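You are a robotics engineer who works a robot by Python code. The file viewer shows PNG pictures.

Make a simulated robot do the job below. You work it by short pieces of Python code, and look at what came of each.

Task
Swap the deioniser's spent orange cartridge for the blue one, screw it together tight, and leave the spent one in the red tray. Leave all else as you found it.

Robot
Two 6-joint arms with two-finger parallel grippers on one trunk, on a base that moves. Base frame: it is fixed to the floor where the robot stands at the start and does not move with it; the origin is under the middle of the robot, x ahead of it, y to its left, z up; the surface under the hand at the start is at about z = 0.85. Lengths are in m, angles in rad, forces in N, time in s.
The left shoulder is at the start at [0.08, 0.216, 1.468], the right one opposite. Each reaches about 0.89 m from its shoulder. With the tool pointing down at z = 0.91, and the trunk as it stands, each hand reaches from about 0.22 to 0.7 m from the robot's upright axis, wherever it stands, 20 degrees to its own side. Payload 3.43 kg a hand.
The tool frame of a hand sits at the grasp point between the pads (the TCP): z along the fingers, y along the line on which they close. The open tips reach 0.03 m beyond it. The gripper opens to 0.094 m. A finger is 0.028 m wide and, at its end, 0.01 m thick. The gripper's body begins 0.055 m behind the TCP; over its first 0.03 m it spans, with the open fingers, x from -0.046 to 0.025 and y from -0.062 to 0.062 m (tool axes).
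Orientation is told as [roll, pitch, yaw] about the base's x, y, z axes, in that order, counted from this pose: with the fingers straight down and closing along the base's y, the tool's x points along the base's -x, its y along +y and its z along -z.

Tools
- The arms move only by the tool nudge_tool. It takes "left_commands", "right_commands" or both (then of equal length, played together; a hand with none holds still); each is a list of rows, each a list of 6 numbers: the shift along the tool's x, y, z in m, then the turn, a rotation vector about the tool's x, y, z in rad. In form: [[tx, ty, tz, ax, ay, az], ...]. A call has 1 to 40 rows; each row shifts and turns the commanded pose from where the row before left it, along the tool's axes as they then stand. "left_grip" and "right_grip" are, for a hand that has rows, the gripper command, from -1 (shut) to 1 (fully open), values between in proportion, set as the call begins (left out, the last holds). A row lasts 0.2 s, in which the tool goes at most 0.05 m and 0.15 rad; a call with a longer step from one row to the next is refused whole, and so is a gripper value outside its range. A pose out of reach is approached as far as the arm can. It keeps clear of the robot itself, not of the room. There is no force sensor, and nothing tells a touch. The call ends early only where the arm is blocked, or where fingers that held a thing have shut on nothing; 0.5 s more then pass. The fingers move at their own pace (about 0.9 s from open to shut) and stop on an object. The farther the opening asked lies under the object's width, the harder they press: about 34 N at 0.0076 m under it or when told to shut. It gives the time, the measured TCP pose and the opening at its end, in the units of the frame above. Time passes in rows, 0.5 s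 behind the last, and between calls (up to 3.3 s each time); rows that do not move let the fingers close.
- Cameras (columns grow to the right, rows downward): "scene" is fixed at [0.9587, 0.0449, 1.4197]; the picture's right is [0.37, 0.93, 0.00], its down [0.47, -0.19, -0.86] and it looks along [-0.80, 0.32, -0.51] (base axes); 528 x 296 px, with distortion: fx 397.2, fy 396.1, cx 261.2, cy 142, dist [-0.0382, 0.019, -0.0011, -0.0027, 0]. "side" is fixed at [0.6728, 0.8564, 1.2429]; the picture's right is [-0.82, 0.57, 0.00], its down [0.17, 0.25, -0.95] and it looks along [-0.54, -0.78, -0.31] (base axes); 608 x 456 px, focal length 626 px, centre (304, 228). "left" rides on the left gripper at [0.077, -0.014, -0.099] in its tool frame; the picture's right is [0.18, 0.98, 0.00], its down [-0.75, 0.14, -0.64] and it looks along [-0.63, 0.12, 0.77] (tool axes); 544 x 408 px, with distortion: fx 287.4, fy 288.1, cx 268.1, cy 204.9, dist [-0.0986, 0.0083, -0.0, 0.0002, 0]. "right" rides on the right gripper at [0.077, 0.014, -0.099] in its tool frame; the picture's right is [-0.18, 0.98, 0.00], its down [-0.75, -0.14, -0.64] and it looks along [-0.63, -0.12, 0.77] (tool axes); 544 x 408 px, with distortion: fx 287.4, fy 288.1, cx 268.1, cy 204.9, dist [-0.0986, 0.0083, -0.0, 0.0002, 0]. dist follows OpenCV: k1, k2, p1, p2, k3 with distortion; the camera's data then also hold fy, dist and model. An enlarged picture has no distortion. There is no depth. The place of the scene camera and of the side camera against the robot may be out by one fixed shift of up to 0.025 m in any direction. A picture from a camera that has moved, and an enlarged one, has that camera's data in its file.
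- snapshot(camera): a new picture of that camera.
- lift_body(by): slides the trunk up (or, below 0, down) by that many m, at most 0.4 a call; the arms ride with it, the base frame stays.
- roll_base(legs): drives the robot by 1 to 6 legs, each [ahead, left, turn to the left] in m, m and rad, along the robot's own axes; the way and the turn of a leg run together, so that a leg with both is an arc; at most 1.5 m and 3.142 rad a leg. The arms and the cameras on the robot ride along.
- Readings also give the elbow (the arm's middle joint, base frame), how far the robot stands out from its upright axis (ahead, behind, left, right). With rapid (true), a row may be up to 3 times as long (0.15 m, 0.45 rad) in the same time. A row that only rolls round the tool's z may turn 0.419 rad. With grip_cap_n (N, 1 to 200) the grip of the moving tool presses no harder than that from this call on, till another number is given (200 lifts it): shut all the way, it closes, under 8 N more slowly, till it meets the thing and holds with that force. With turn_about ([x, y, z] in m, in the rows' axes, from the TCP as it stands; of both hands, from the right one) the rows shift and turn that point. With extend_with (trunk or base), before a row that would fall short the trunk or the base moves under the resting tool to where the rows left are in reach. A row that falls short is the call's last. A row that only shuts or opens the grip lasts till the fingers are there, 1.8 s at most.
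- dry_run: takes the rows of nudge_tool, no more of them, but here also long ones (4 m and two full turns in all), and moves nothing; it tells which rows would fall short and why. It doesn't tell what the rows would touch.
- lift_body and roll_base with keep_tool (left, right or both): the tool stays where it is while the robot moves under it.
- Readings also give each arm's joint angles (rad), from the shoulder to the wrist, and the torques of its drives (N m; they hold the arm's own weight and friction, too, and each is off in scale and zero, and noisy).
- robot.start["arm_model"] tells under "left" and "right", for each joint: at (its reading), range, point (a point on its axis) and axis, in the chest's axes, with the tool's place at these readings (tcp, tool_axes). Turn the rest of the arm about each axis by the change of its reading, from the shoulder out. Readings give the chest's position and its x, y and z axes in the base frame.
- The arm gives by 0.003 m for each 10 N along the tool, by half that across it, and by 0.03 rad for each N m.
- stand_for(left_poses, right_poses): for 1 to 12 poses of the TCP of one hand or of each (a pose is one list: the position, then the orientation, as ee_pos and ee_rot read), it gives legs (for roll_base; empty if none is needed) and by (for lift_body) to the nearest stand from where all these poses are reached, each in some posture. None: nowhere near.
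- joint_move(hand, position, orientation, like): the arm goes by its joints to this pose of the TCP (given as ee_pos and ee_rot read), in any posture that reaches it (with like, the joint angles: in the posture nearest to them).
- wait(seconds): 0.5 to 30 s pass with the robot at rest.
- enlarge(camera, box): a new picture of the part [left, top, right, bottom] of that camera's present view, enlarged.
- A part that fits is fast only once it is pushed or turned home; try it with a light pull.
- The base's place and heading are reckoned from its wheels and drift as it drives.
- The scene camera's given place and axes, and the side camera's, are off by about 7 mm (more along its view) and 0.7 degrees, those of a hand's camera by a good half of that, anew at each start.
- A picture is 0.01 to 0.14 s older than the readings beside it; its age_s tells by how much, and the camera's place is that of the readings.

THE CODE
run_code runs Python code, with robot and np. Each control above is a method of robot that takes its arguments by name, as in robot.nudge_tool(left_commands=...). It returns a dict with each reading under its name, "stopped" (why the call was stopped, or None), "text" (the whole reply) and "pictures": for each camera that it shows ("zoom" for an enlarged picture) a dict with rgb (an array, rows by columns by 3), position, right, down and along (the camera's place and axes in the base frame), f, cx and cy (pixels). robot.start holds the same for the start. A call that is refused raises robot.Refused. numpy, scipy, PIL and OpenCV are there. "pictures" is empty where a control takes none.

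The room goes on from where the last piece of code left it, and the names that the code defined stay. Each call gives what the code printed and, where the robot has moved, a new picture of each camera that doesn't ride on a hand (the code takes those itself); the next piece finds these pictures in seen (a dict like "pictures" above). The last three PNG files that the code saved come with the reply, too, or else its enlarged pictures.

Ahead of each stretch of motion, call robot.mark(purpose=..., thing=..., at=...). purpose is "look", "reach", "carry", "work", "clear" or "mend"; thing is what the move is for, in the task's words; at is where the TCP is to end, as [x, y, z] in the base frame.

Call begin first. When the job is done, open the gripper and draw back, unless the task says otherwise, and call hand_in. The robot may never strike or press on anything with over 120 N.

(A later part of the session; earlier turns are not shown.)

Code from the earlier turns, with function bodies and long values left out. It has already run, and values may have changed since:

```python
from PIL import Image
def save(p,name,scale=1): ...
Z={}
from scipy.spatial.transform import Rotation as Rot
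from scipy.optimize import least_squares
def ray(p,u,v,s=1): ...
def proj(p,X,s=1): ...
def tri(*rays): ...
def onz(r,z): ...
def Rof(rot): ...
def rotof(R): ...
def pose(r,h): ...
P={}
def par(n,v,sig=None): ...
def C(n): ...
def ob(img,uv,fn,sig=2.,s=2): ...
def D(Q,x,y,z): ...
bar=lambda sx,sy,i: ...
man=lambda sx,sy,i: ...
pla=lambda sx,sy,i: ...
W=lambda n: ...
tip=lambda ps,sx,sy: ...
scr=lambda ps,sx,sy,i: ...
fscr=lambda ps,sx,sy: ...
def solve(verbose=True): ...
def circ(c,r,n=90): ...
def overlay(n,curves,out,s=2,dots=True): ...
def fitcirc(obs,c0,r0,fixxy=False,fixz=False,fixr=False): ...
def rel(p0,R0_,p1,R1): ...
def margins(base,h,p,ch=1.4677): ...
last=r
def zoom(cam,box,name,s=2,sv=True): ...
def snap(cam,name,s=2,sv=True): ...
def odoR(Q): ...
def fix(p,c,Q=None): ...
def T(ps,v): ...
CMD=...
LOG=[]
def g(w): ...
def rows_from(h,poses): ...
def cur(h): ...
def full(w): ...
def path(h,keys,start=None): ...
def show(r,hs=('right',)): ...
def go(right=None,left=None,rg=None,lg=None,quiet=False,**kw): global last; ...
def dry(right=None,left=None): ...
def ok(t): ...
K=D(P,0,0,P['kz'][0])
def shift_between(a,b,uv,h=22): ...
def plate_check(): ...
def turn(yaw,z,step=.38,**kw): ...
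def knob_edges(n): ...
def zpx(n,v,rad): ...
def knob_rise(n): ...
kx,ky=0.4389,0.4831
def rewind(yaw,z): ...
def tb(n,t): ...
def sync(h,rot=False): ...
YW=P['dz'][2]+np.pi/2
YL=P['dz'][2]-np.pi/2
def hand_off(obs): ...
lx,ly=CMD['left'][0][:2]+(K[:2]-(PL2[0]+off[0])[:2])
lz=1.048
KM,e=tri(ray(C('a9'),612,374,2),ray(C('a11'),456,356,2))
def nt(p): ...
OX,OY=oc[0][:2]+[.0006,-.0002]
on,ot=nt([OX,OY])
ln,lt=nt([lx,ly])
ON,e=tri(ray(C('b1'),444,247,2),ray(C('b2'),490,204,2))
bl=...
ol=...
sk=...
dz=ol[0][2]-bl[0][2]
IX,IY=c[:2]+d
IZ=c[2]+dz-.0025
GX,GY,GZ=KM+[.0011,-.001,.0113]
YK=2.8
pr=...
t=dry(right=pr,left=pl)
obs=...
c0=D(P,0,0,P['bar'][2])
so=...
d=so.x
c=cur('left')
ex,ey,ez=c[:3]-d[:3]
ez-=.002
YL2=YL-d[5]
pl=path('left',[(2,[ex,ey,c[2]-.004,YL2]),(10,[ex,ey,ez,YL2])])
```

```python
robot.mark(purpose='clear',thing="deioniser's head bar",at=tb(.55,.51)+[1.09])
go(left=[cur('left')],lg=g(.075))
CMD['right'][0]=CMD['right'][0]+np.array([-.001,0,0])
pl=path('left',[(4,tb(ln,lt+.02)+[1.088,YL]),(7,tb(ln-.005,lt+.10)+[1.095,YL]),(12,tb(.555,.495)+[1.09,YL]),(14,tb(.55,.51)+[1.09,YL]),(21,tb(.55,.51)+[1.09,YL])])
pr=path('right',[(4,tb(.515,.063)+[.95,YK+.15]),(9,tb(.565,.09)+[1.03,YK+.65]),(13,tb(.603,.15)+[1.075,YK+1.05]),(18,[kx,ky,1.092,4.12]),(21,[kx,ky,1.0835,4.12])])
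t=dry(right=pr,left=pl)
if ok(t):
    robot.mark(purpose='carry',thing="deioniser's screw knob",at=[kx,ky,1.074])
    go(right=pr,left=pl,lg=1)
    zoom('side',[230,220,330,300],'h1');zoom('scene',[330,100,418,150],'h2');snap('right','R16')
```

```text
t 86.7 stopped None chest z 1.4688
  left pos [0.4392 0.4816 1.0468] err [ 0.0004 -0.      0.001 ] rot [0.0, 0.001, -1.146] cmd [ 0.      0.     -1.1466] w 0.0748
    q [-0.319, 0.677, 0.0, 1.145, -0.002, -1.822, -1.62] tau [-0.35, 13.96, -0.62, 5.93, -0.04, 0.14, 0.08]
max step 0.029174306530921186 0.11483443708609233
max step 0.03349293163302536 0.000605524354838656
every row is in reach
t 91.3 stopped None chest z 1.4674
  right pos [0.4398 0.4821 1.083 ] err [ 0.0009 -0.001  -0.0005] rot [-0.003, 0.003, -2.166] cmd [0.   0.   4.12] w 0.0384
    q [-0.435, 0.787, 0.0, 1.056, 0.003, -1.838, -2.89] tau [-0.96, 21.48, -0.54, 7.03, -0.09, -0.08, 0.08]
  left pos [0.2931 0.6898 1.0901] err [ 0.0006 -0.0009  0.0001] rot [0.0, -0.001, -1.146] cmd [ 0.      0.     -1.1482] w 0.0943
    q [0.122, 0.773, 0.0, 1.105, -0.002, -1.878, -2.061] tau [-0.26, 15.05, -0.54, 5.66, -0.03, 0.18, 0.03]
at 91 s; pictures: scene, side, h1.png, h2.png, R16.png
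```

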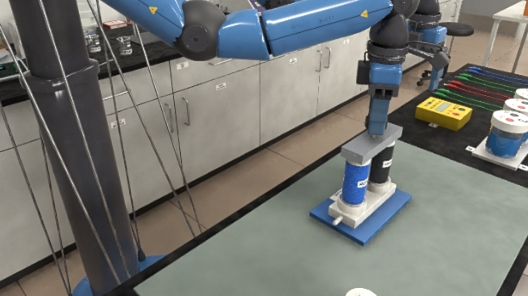

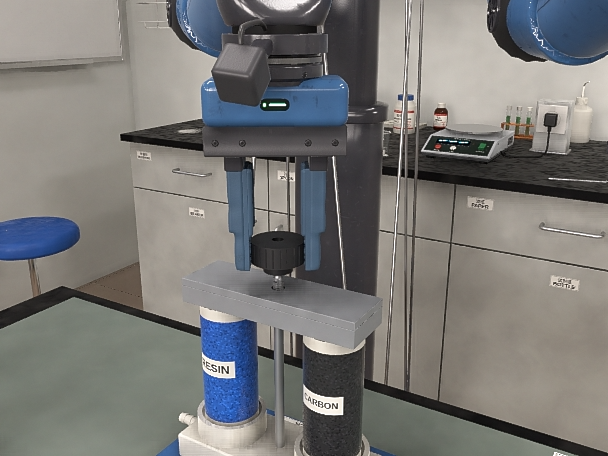

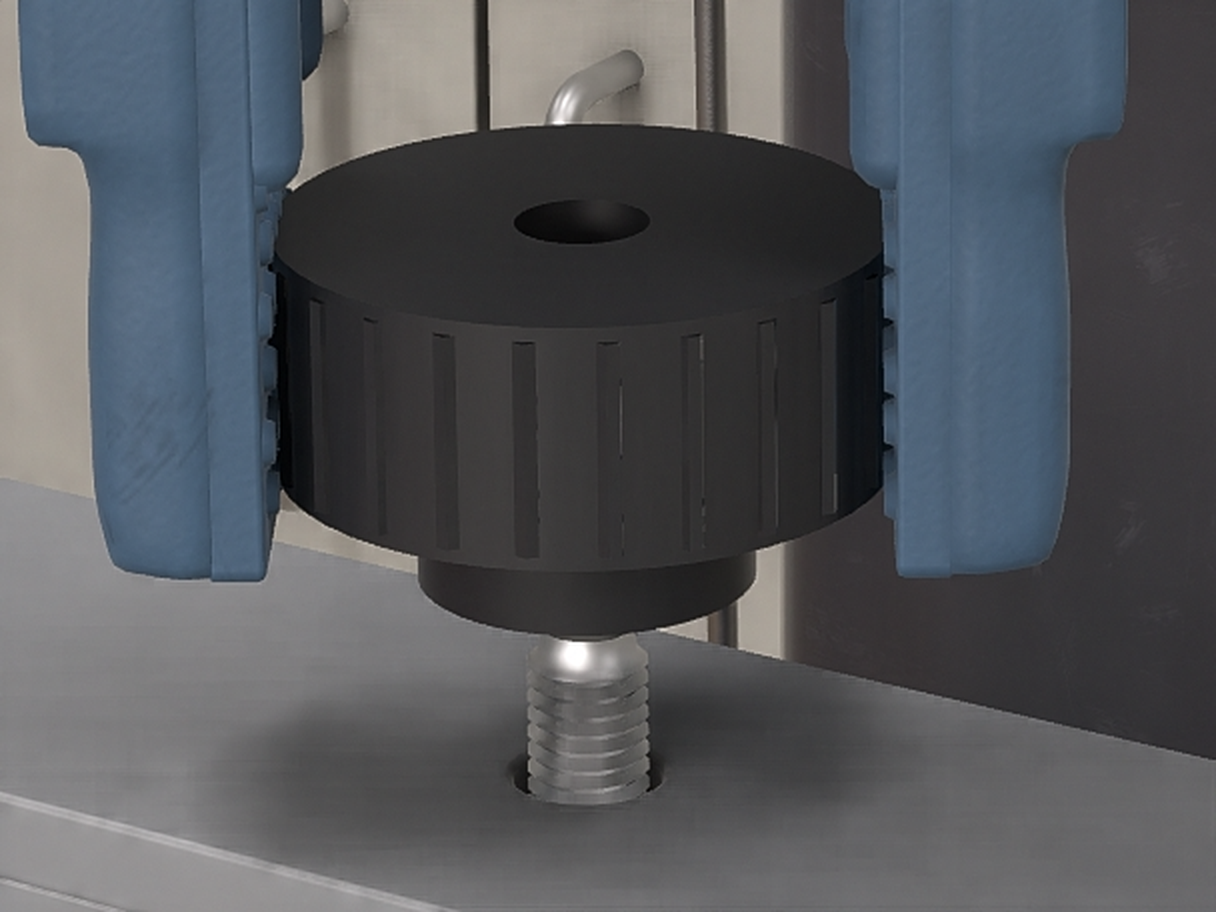

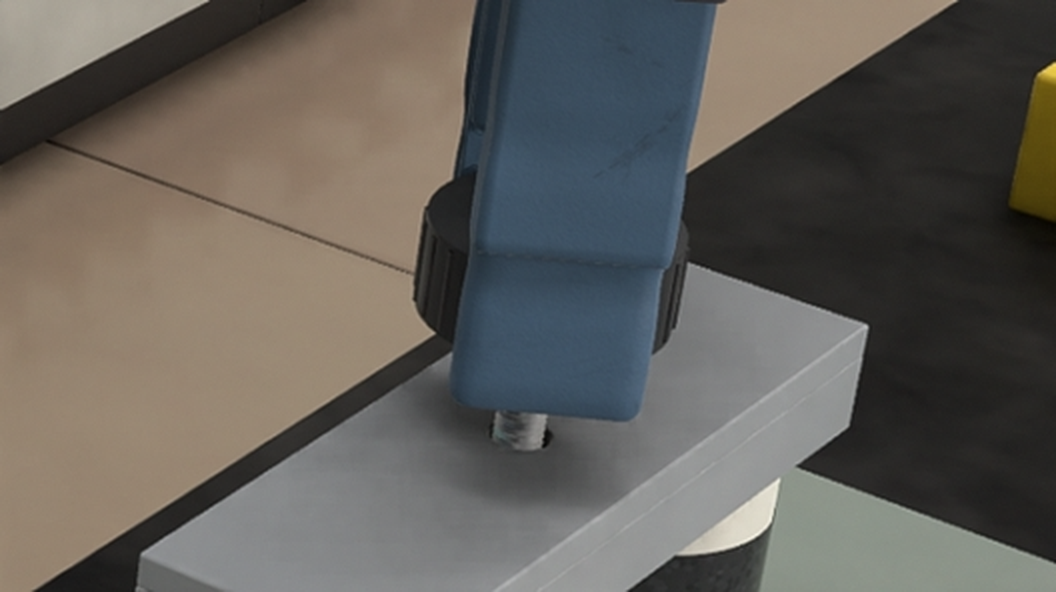

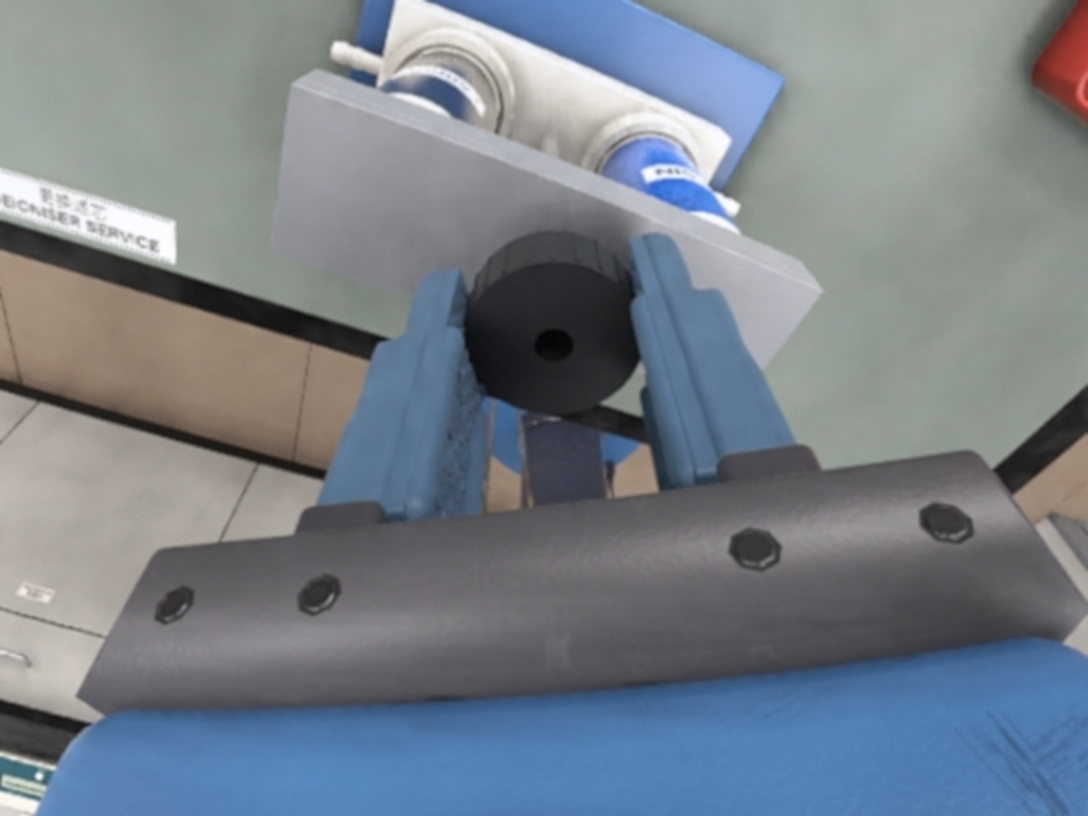

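```python
def rs(d):
    X=K+d
    return np.r_[proj(C('h1'),X,2)[0]-(582,221)-(proj(C('zd3'),K,2)[0]-(584,226))*Z['h1']['f']/Z['zd3']['f'], proj(C('h2'),X-[0,0,.008],2)[0,0]-551.5-(proj(C('zs2'),K-[0,0,.008],2)[0,0]-576.5)]
d=least_squares(rs,np.zeros(3),x_scale=1e-3).x;print('knob offset from its tight place',d)
assert np.linalg.norm(d[:2])<.002
c=cur('right');kx,ky=c[:2]-d[:2];kz=c[2]-d[2];print(kx,ky,kz)
robot.mark(purpose='carry',thing="deioniser's screw knob",at=[kx,ky,kz+.005])
go(right=path('right',[(1,[kx,ky,c[2]-.002,4.12]),(5,[kx,ky,kz+.0035,4.12])]))
zoom('side',[170,235,395,365],'m0');print(knob_rise('m0'))
```

```text
knob offset from its tight place [0.0004 0.0005 0.0143]
0.4385063650924945 0.48256935110394994 1.069179455420266
t 92.6 stopped None chest z 1.4675
  right pos [0.4384 0.4825 1.074 ] err [-0.0001 -0.0001  0.0013] rot [-0.001, 0.003, -2.166] cmd [0.   0.   4.12] w 0.0384
    q [-0.435, 0.784, 0.0, 1.035, 0.002, -1.813, -2.89] tau [-1.02, 19.16, -0.61, 6.16, -0.15, -0.37, 0.13]
(np.float64(4.93), np.float64(4.7))
at 93 s; pictures: scene, side, m0.png
```

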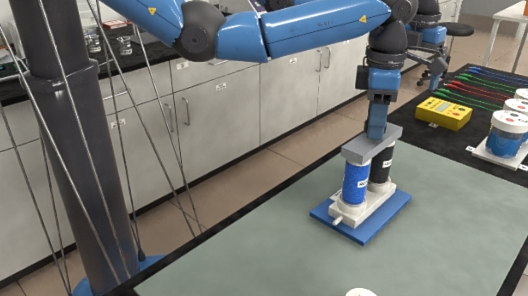

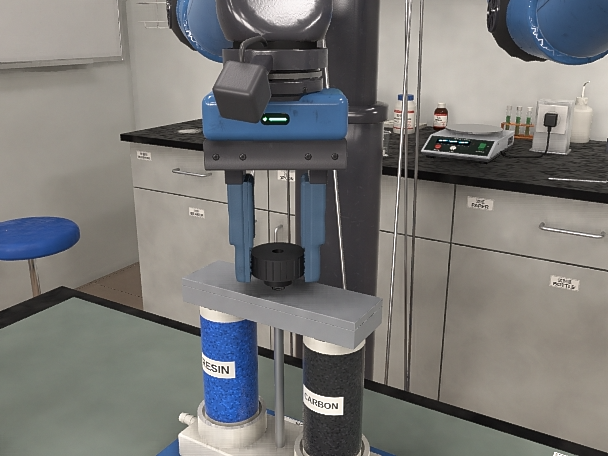

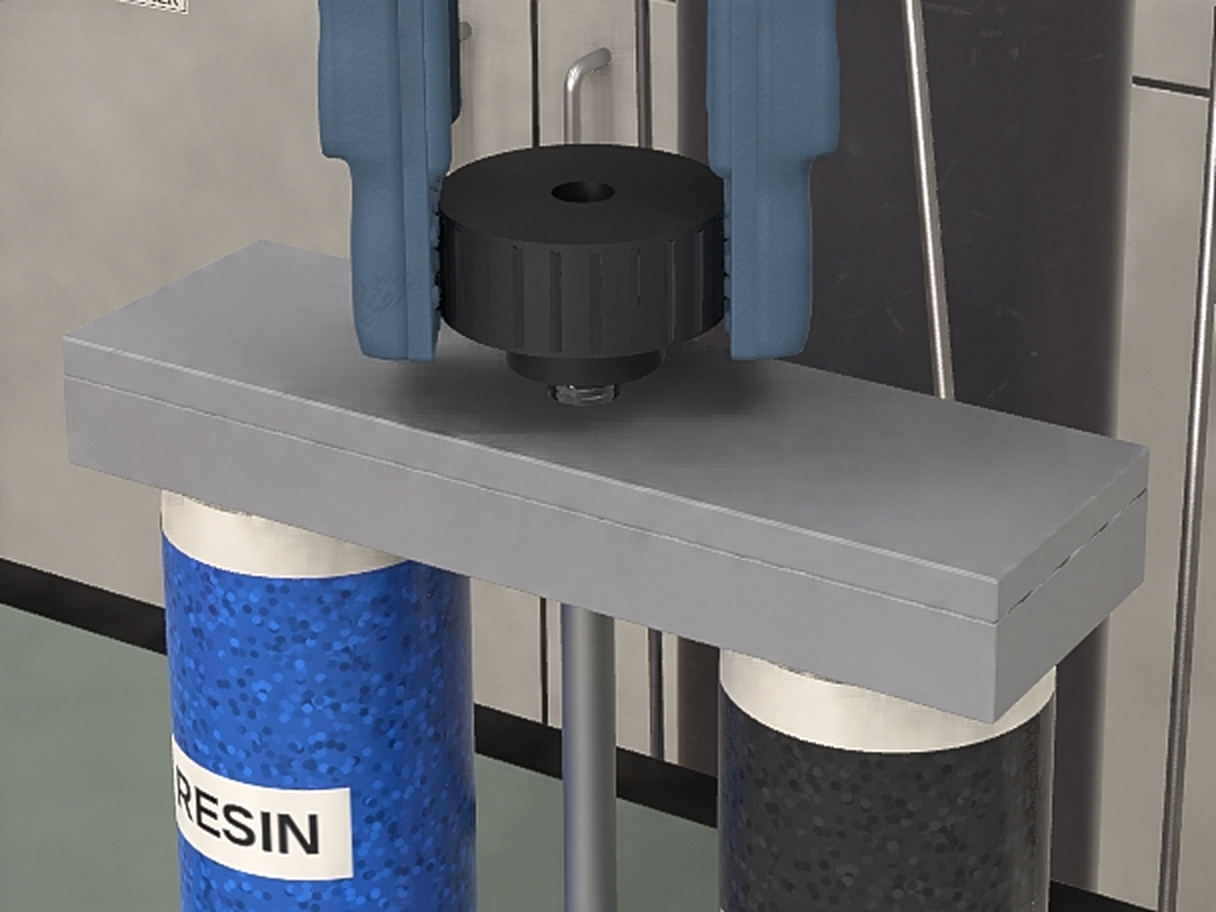

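```python
robot.mark(purpose='work',thing="deioniser's screw knob",at=[kx,ky,kz+.0027])
turn(-1.67,kz+.0027,step=.35)
plate_check();zoom('side',[170,235,395,365],'m1');print(knob_rise('m1'))
```

```text
t 96.4 stopped None chest z 1.4674
  right pos [0.4389 0.4836 1.0716] err [ 0.0004  0.001  -0.0003] rot [-0.002, 0.004, -1.669] cmd [ 0.    0.   -1.67] w 0.0384
    q [-0.435, 0.782, 0.0, 1.035, 0.003, -1.813, 2.897] tau [-0.97, 19.59, -0.18, 5.71, -0.12, -0.53, 0.05]
plate shift px (0.5mm each) (0, 0, 0.99) (0, 0, 1.0)
(np.float64(3.78), np.float64(3.34))
at 96 s; pictures: scene, side, m1.png
```

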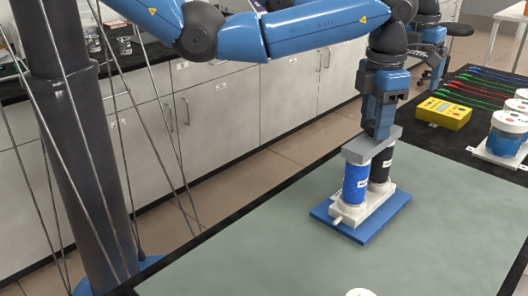

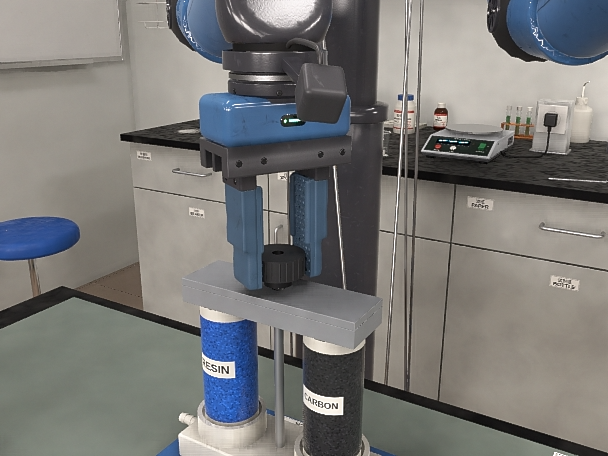

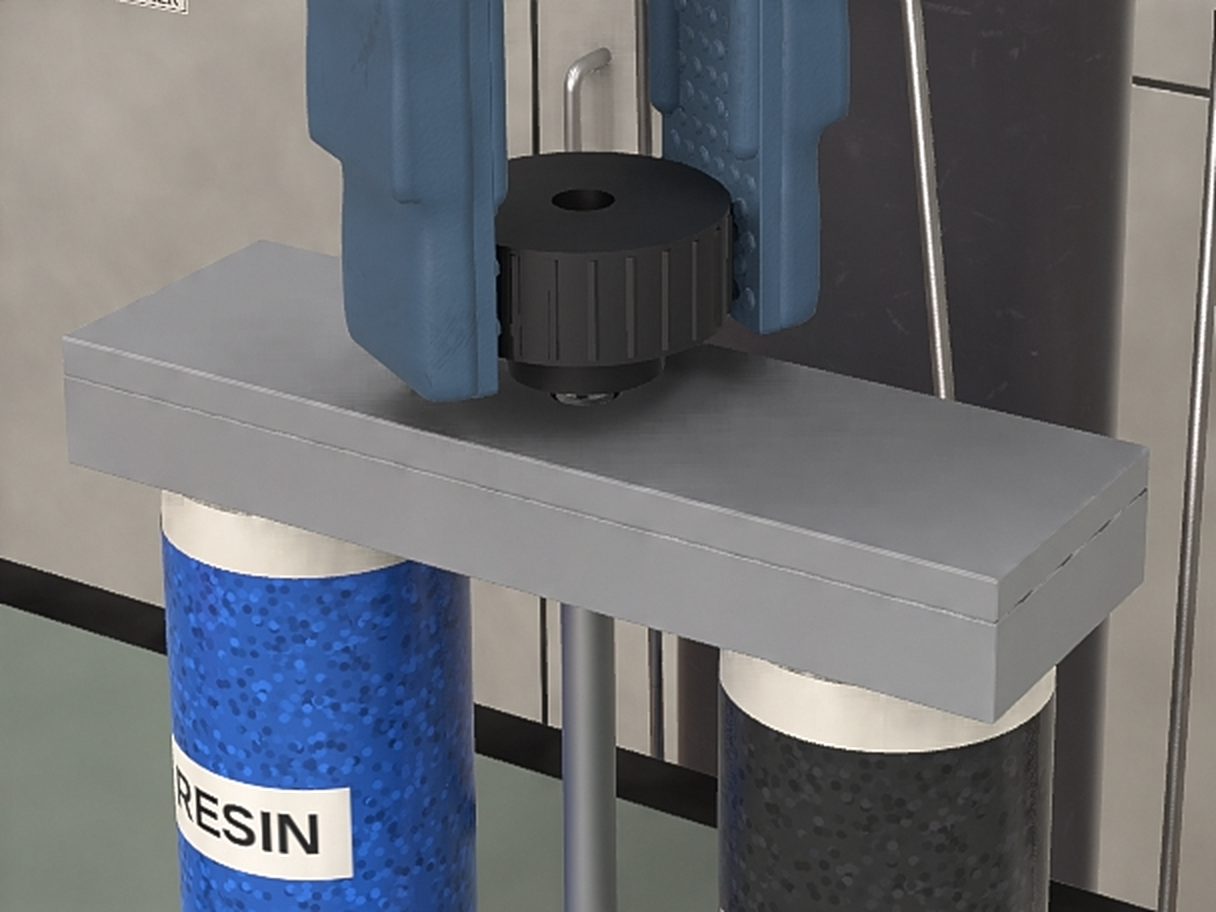

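```python
rise=.00378
for i in range(3):
    robot.mark(purpose='work',thing="deioniser's screw knob",at=[kx,ky,kz+rise-.0014])
    r=rewind(4.12,kz+rise)
    if r['stopped']: break
    if abs(r['right_ee_pos'][2]-(1.0688+rise))>.002: print('height drift',r['right_ee_pos'])
    r=turn(-1.67,kz+rise-.0014,step=.4)
    plate_check();zoom('side',[170,235,395,365],'m2');nr=knob_rise('m2');print('rise',nr)
    exp=rise-.00115;rise=nr[0]/1000
    if abs(rise-exp)>.00025 or r['stopped']: break
snap('right','R17')
```

```text
t 104.9 stopped None chest z 1.4683
  right pos [0.438  0.4832 1.0734] err [-0.0005  0.0006  0.0018] rot [0.006, -0.003, -1.671] cmd [ 0.    0.   -1.67] w 0.0382
    q [-0.438, 0.785, 0.0, 1.028, -0.005, -1.815, 2.901] tau [-2.25, 20.05, -0.39, 5.69, 0.34, 0.19, 0.1]
plate shift px (0.5mm each) (0, 0, 0.99) (0, 0, 1.0)
rise (np.float64(2.65), np.float64(2.2))
t 113.1 stopped None chest z 1.4672
  right pos [0.439  0.4829 1.0694] err [ 0.0005  0.0003 -0.001 ] rot [0.001, 0.0, -1.672] cmd [ 0.    0.   -1.67] w 0.0377
    q [-0.436, 0.784, 0.0, 1.023, -0.002, -1.806, 2.901] tau [-0.88, 20.13, -0.65, 5.9, -0.1, -0.44, 0.02]
plate shift px (0.5mm each) (0, 0, 0.99) (0, 0, 1.0)
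rise (np.float64(1.5), np.float64(1.42))
t 121.6 stopped None chest z 1.4672
  right pos [0.4394 0.4833 1.0694] err [0.0009 0.0007 0.0001] rot [0.001, 0.003, -1.672] cmd [ 0.    0.   -1.67] w 0.0376
    q [-0.435, 0.778, 0.0, 1.028, 0.0, -1.803, 2.899] tau [-0.39, 19.55, -0.47, 5.58, -0.05, -0.53, 0.11]
plate shift px (0.5mm each) (0, 0, 0.99) (0, 0, 1.0)
rise (np.float64(0.34), np.float64(0.26))
at 122 s; pictures: scene, side, m2.png, R17.png
```

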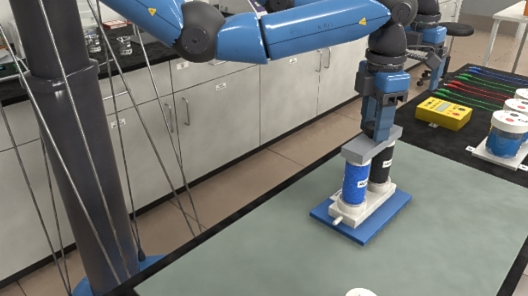

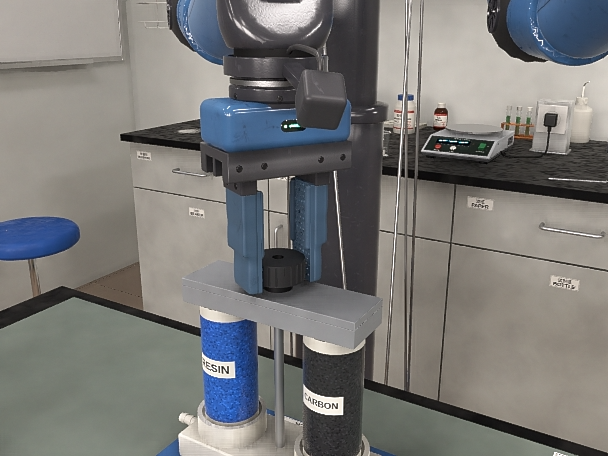

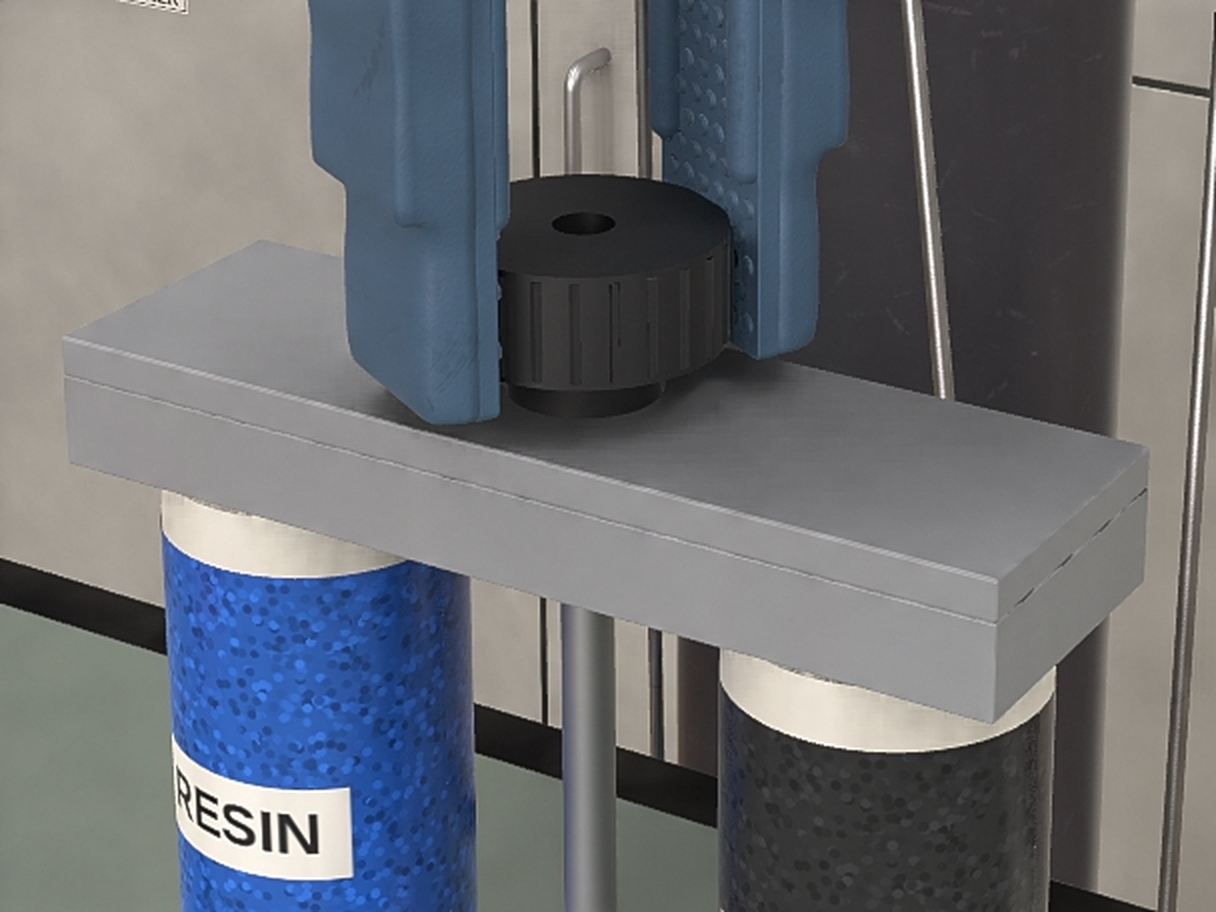

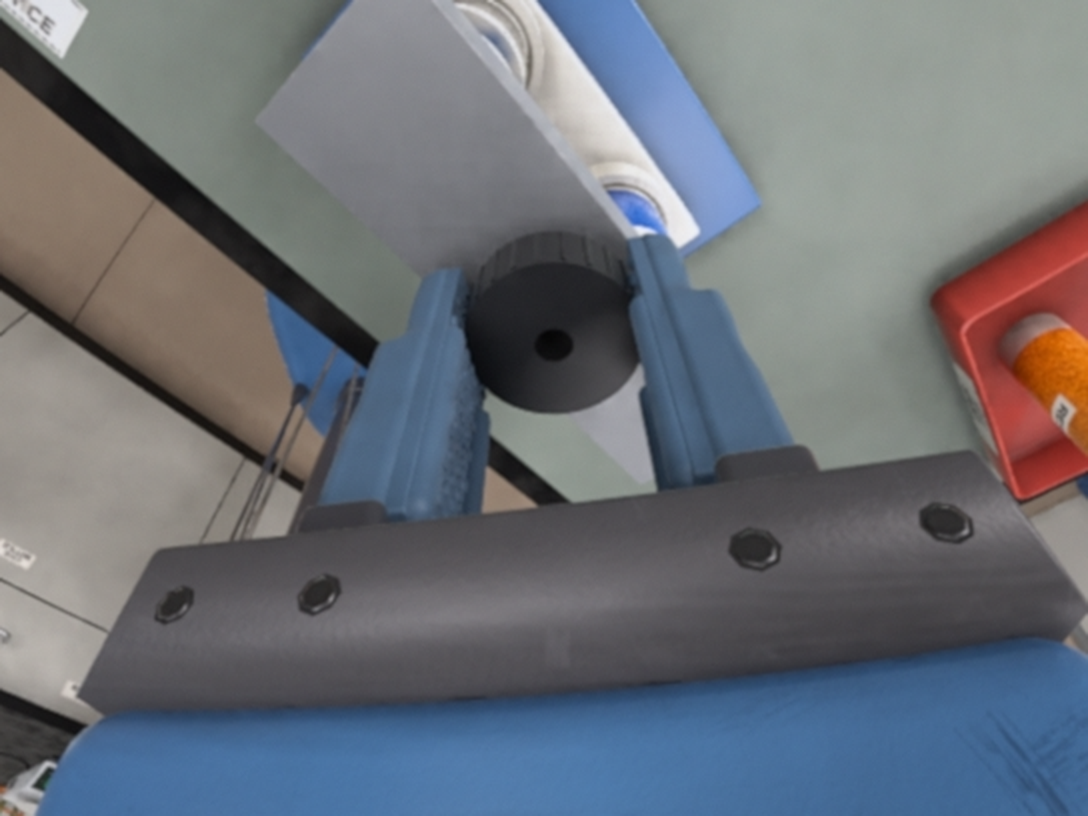

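```python
robot.mark(purpose='work',thing="deioniser's screw knob",at=[kx,ky,kz-.0005])
r=rewind(2.7,kz);show(r)
def status(n):
    zoom('side',[170,235,395,365],n,sv=False);zoom('scene',[310,175,425,248],'pc',sv=False)
    a=shift_between('zs3','pc',(880,170));b=shift_between('zs3','pc',(497,540))
    print('cmd',round(CMD['right'][1][2],3),'yaw',last['right_ee_rot'][2],'tau7',last['right_joint torques'][6],'w',last['right_grip_width'],'rise',[float(v) for v in knob_rise(n)],'plate',a,b)
    return max(abs(a[0]),abs(a[1]),abs(b[0]),abs(b[1]))
y=1.2
turn(y,kz-.0004,step=.3,quiet=True);mv=status('n0')
for i in range(7):
    if abs(last['right_joint torques'][6]-.06)>.3 or mv>1 or last['stopped']: break
    y-=.2;turn(y,kz-.0005,step=.11,quiet=True);mv=status('n%d'%(i+1))
zoom('side',[170,235,395,365],'m3');snap('right','R18')
```

```text
t 125.7 stopped None chest z 1.4672
  right pos [0.4383 0.4825 1.07  ] err [-0.0002 -0.0001  0.0008] rot [-0.002, -0.001, 2.697] cmd [0.  0.  2.7] w 0.0388
    q [-0.436, 0.78, 0.0, 1.025, 0.0, -1.805, -1.471] tau [-0.54, 21.82, -0.4, 6.71, -0.09, -0.39, 0.07]
cmd 1.2 yaw 1.198 tau7 0.14 w 0.0388 rise [0.05, 0.04] plate (0, 0, 0.99) (0, 0, 1.0)
cmd 1.0 yaw 0.995 tau7 0.15 w 0.0388 rise [0.02, 0.03] plate (0, 0, 0.99) (0, 0, 1.0)
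cmd 0.8 yaw 0.801 tau7 0.15 w 0.0388 rise [-0.02, 0.0] plate (0, 0, 0.99) (0, 0, 1.0)
cmd 0.6 yaw 0.6 tau7 0.21 w 0.0388 rise [-0.04, -0.03] plate (0, 0, 0.99) (0, 0, 1.0)
cmd 0.4 yaw 0.406 tau7 0.31 w 0.0388 rise [-0.08, -0.08] plate (0, 0, 0.99) (0, 0, 1.0)
cmd 0.2 yaw 0.21 tau7 0.36 w 0.0383 rise [-0.13, -0.09] plate (0, 0, 0.99) (0, 0, 1.0)
cmd 0.0 yaw 0.008 tau7 0.42 w 0.0379 rise [13.11, 13.39] plate (0, 0, 0.99) (0, 0, 1.0)
at 132 s; pictures: scene, side, m3.png, R18.png
```

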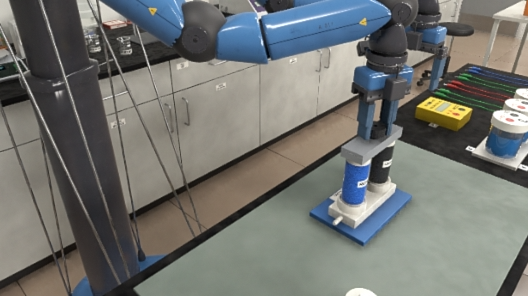

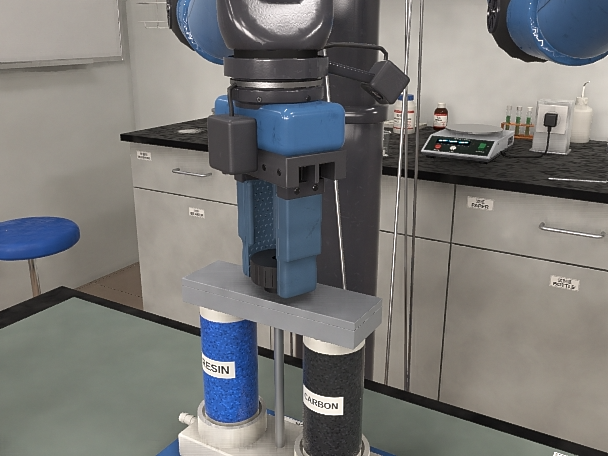

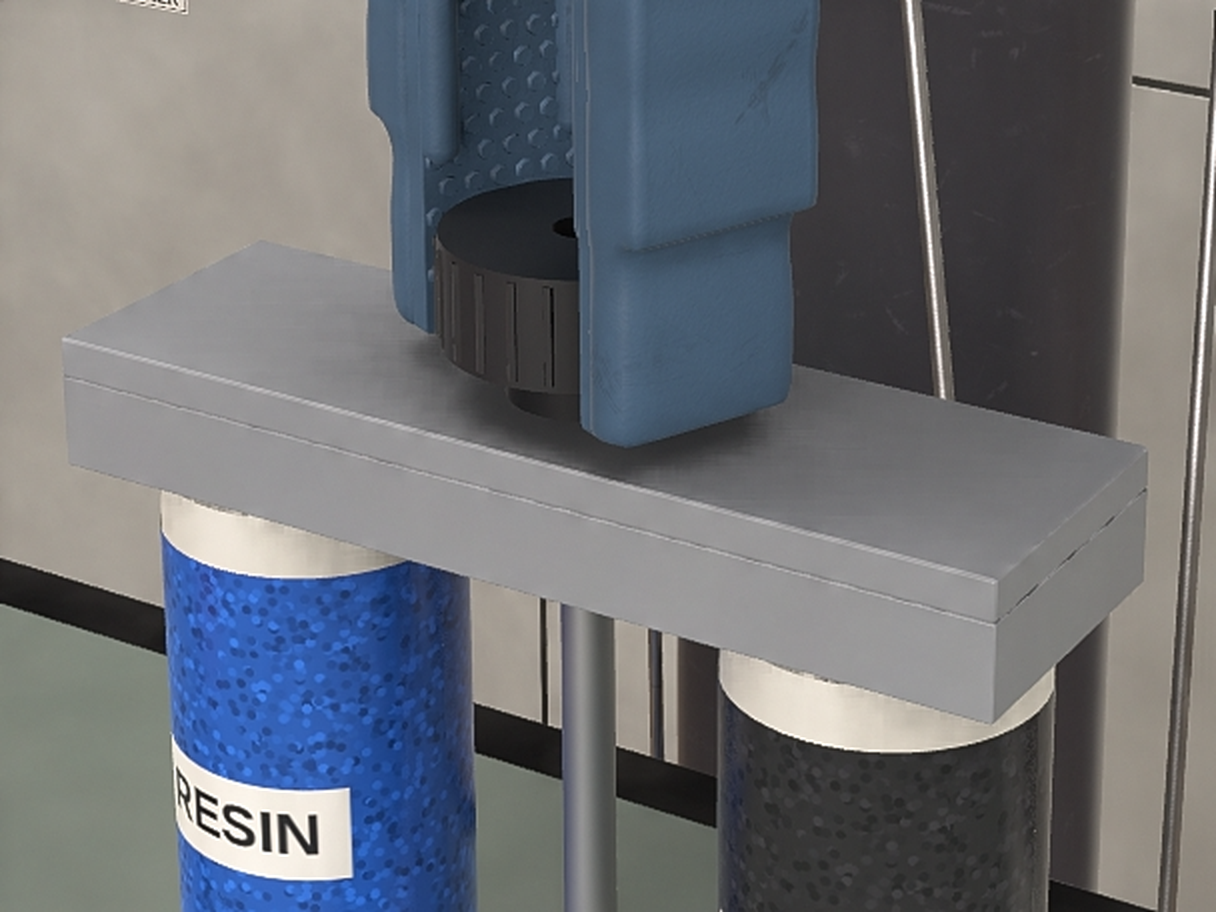

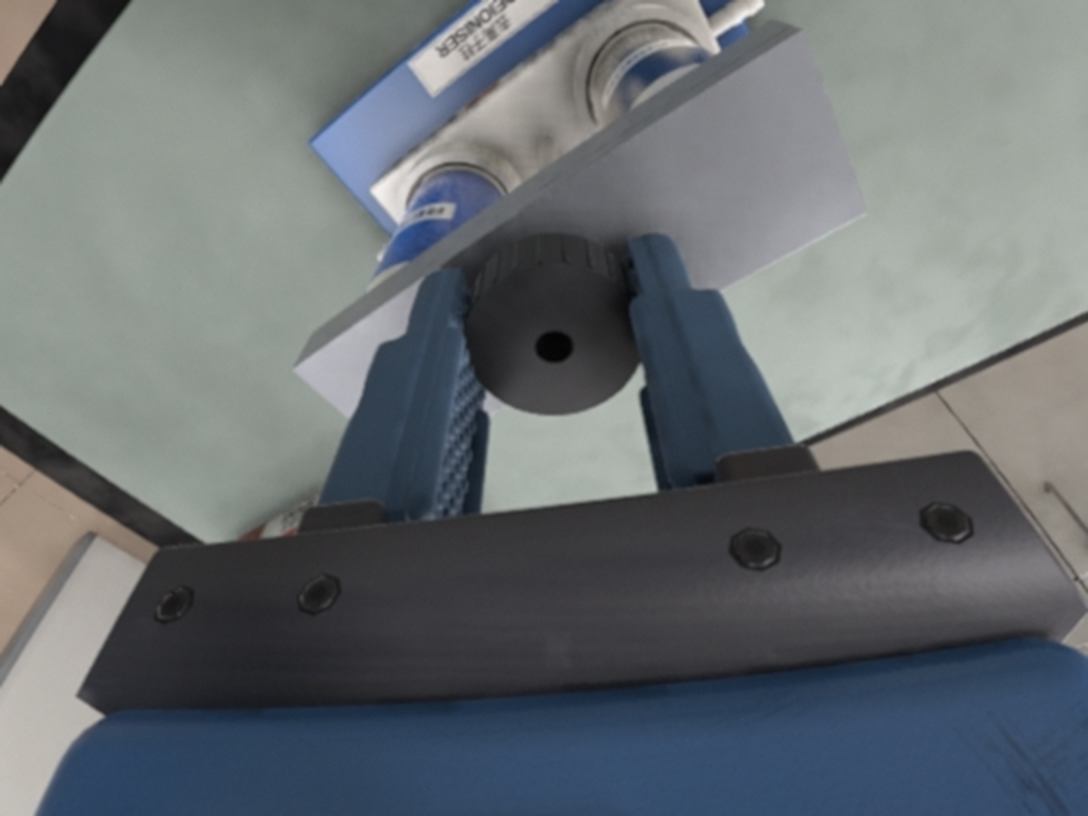

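```python
robot.mark(purpose='work',thing="deioniser's screw knob",at=[kx,ky,kz-.0005])
strips=[zoom('right',[225,105,330,185],'rb',sv=False)['rgb'][30:190]]
for i in range(8):
    if abs(last['right_joint torques'][6]-.07)>.8 or mv>1 or last['stopped']: break
    tp=last['right_joint torques'][6]
    y-=.18;turn(y,kz-.0005,step=.1,quiet=True);mv=status('o%d'%i)
    strips.append(zoom('right',[225,105,330,185],'rb',sv=False)['rgb'][30:190])
    ts=[l[2]['right_joint torques'][6] for l in LOG[-3:]]
    if ts[2]<ts[0]+.02: break
Image.fromarray(np.vstack(strips).astype(np.uint8)).save('strips.png')
zoom('side',[170,235,395,365],'m4');show(last)
```

```text
cmd -0.18 yaw -0.166 tau7 0.67 w 0.0379 rise [1.36, 4.64] plate (0, 0, 0.99) (0, 0, 1.0)
cmd -0.36 yaw -0.338 tau7 0.79 w 0.0379 rise [1.2, 7.52] plate (0, 0, 0.99) (0, 0, 1.0)
cmd -0.54 yaw -0.524 tau7 0.81 w 0.0383 rise [2.85, 9.02] plate (0, 0, 0.99) (0, 0, 1.0)
cmd -0.72 yaw -0.711 tau7 0.54 w 0.0388 rise [10.42, 6.3] plate (0, 0, 0.99) (0, 0, 1.0)
t 135.4 stopped None chest z 1.4678
  right pos [0.4385 0.4824 1.0696] err [-0.     -0.0002  0.0009] rot [-0.002, -0.003, -0.711] cmd [ 0.    0.   -0.72] w 0.0388
    q [-0.436, 0.784, 0.0, 1.019, -0.003, -1.803, 1.941] tau [-0.03, 21.73, -0.3, 7.65, -0.38, -0.04, 0.54]
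at 135 s; pictures: scene, side, strips.png, m4.png
```

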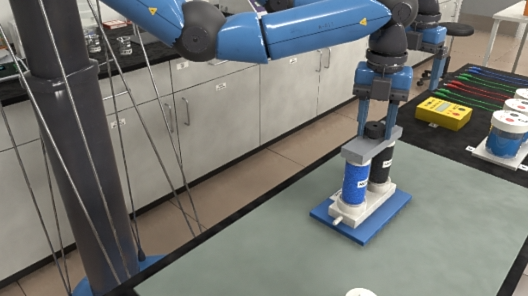

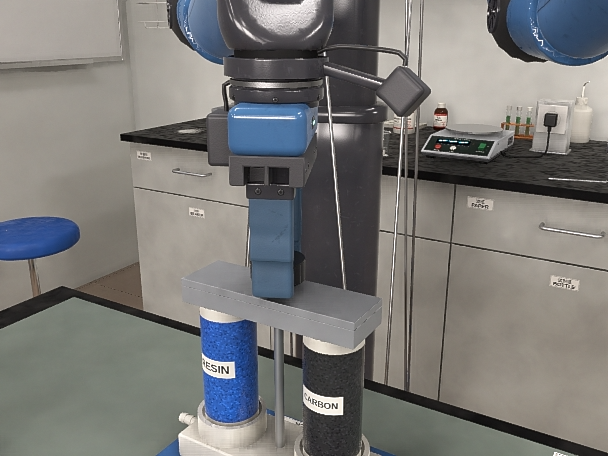

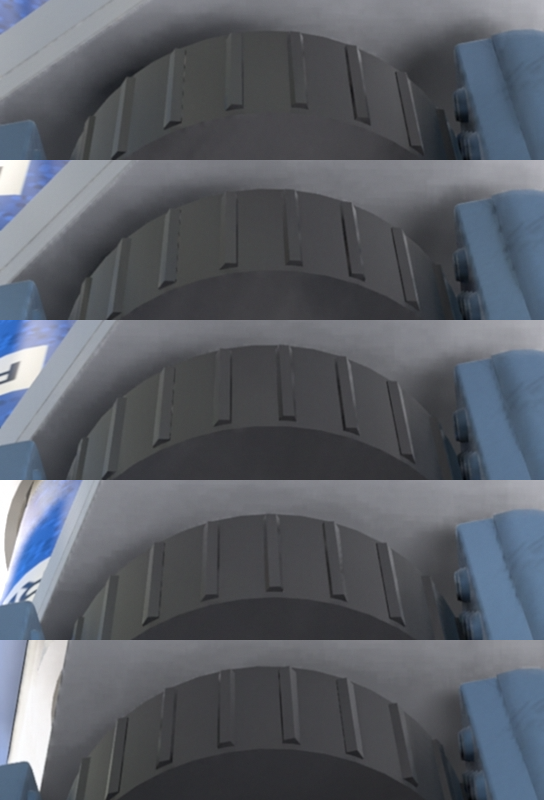

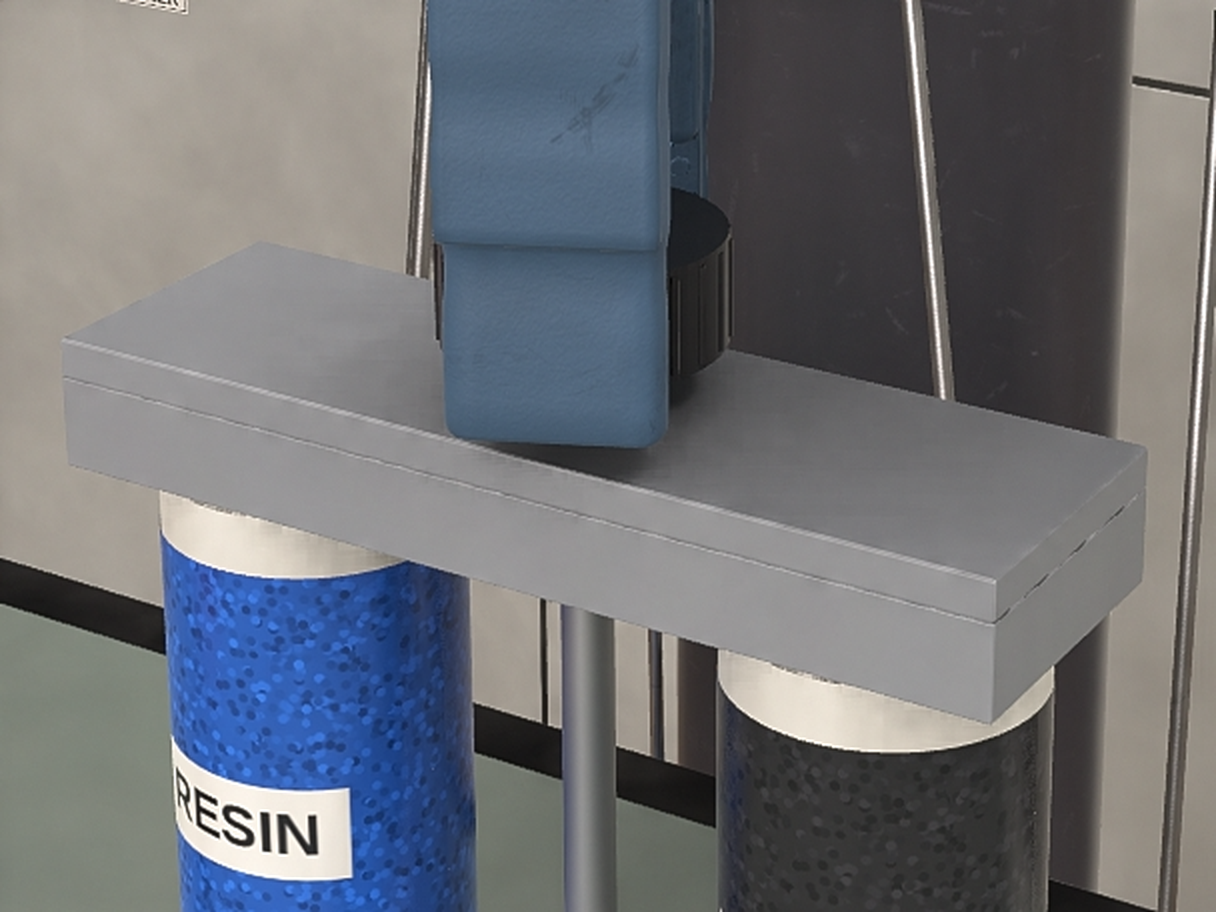

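```python
END=tb(.5,0.0)+[1.0]
robot.mark(purpose='clear',thing="deioniser's screw knob",at=END)
pr=path('right',[(3,[kx,ky,1.10,y]),(7,tb(.612,.16)+[1.082,y+.1]),(11,tb(.565,.06)+[1.022,y+.55]),(16,END+[.42])])
pr=np.vstack([cur('right'),pr])
t=dry(right=pr)
if ok(t):
    go(right=pr,rg=1)
    zoom('side',[170,235,395,365],'z1');print(knob_rise('z1'));plate_check()
    zoom('scene',[290,100,440,296],'z2');snap('right','R19')
```

```text
max step 0.03500472845099664 0.1347107417285717
every row is in reach
t 139.9 stopped None chest z 1.4685
  right pos [0.4566 0.2048 1.0005] err [ 0.0006 -0.0002  0.0005] rot [0.002, -0.001, 0.42] cmd [0.   0.   0.42] w 0.094
    q [-0.124, 0.056, 0.0, 1.943, 0.002, -1.997, 0.496] tau [-1.27, 9.32, -0.29, 6.64, -0.04, -0.21, 0.1]
(np.float64(-0.18), np.float64(-0.13))
plate shift px (0.5mm each) (0, 0, 0.99) (0, 0, 1.0)
at 140 s; pictures: scene, side, z1.png, z2.png, R19.png
```

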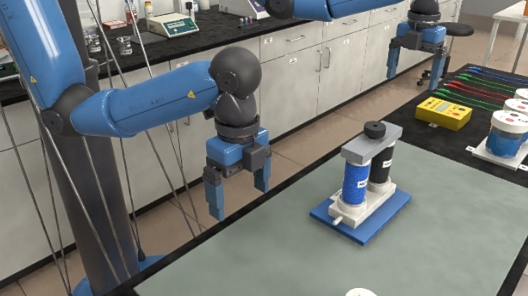

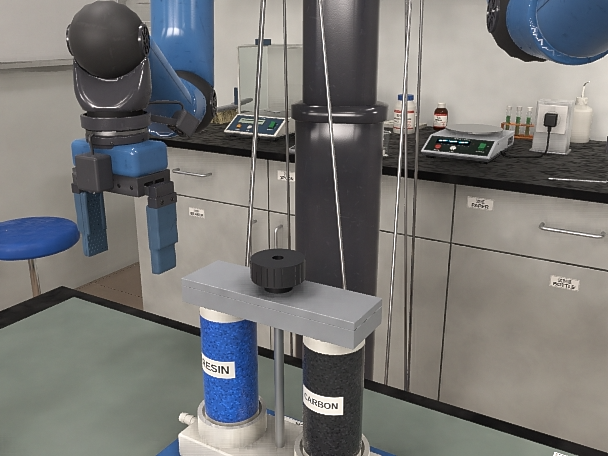

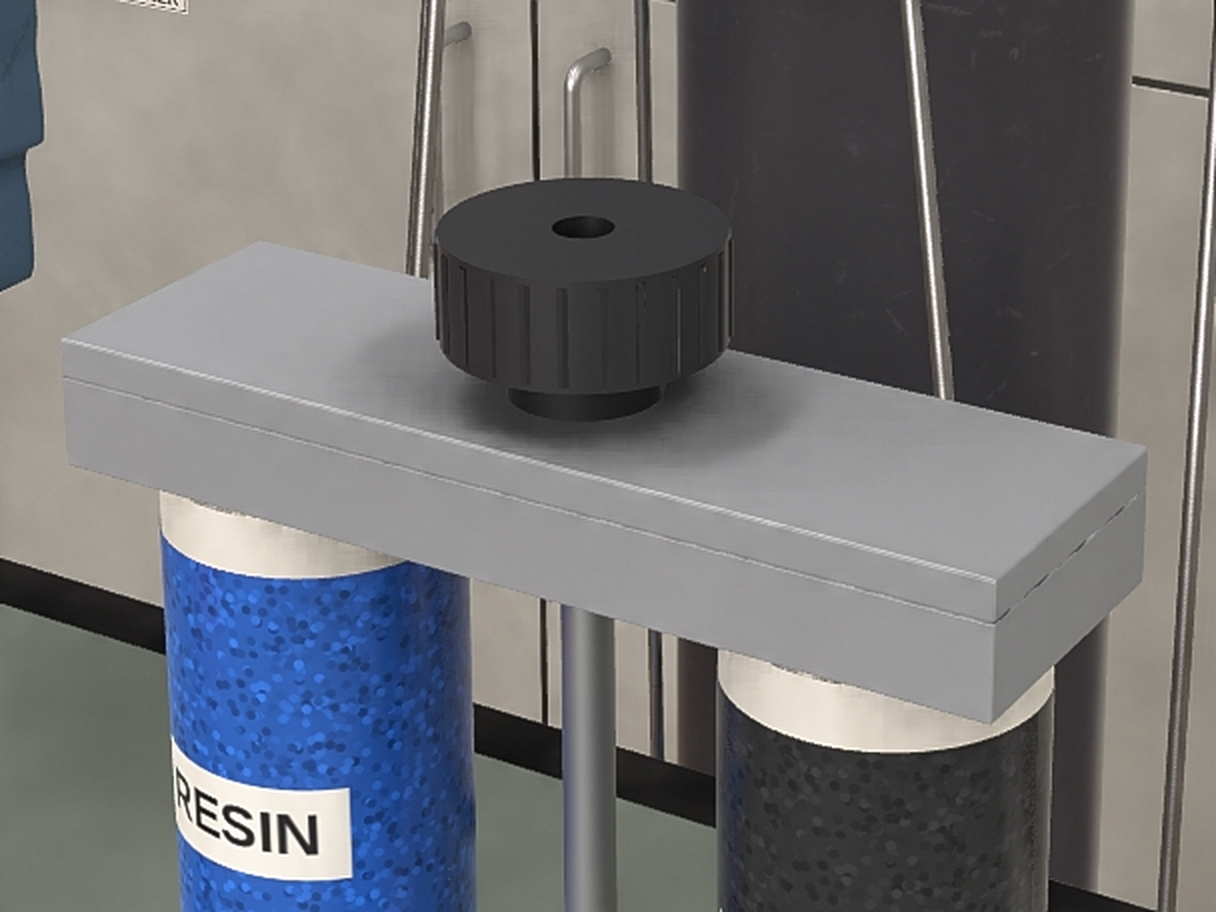

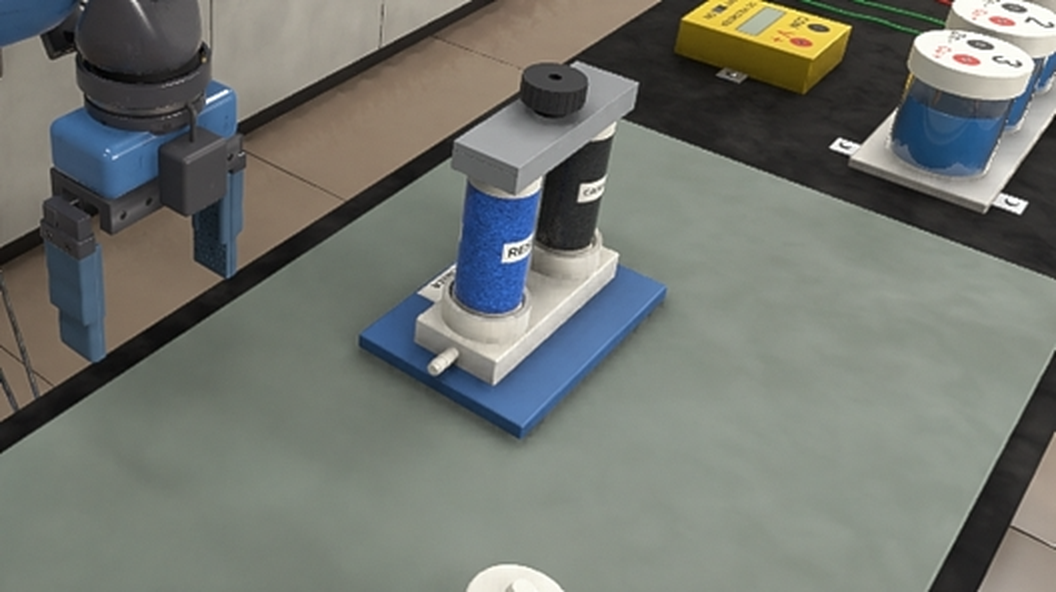

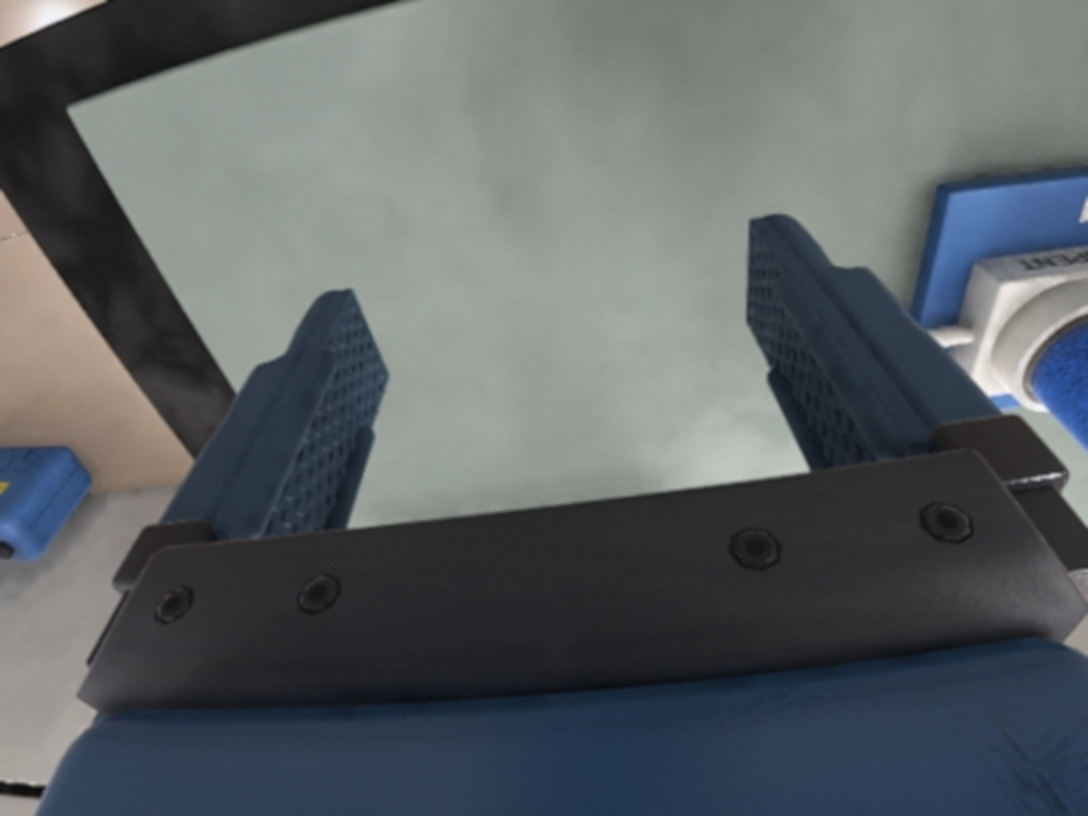

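Request:
hand_in()

```text
Handed in.
```

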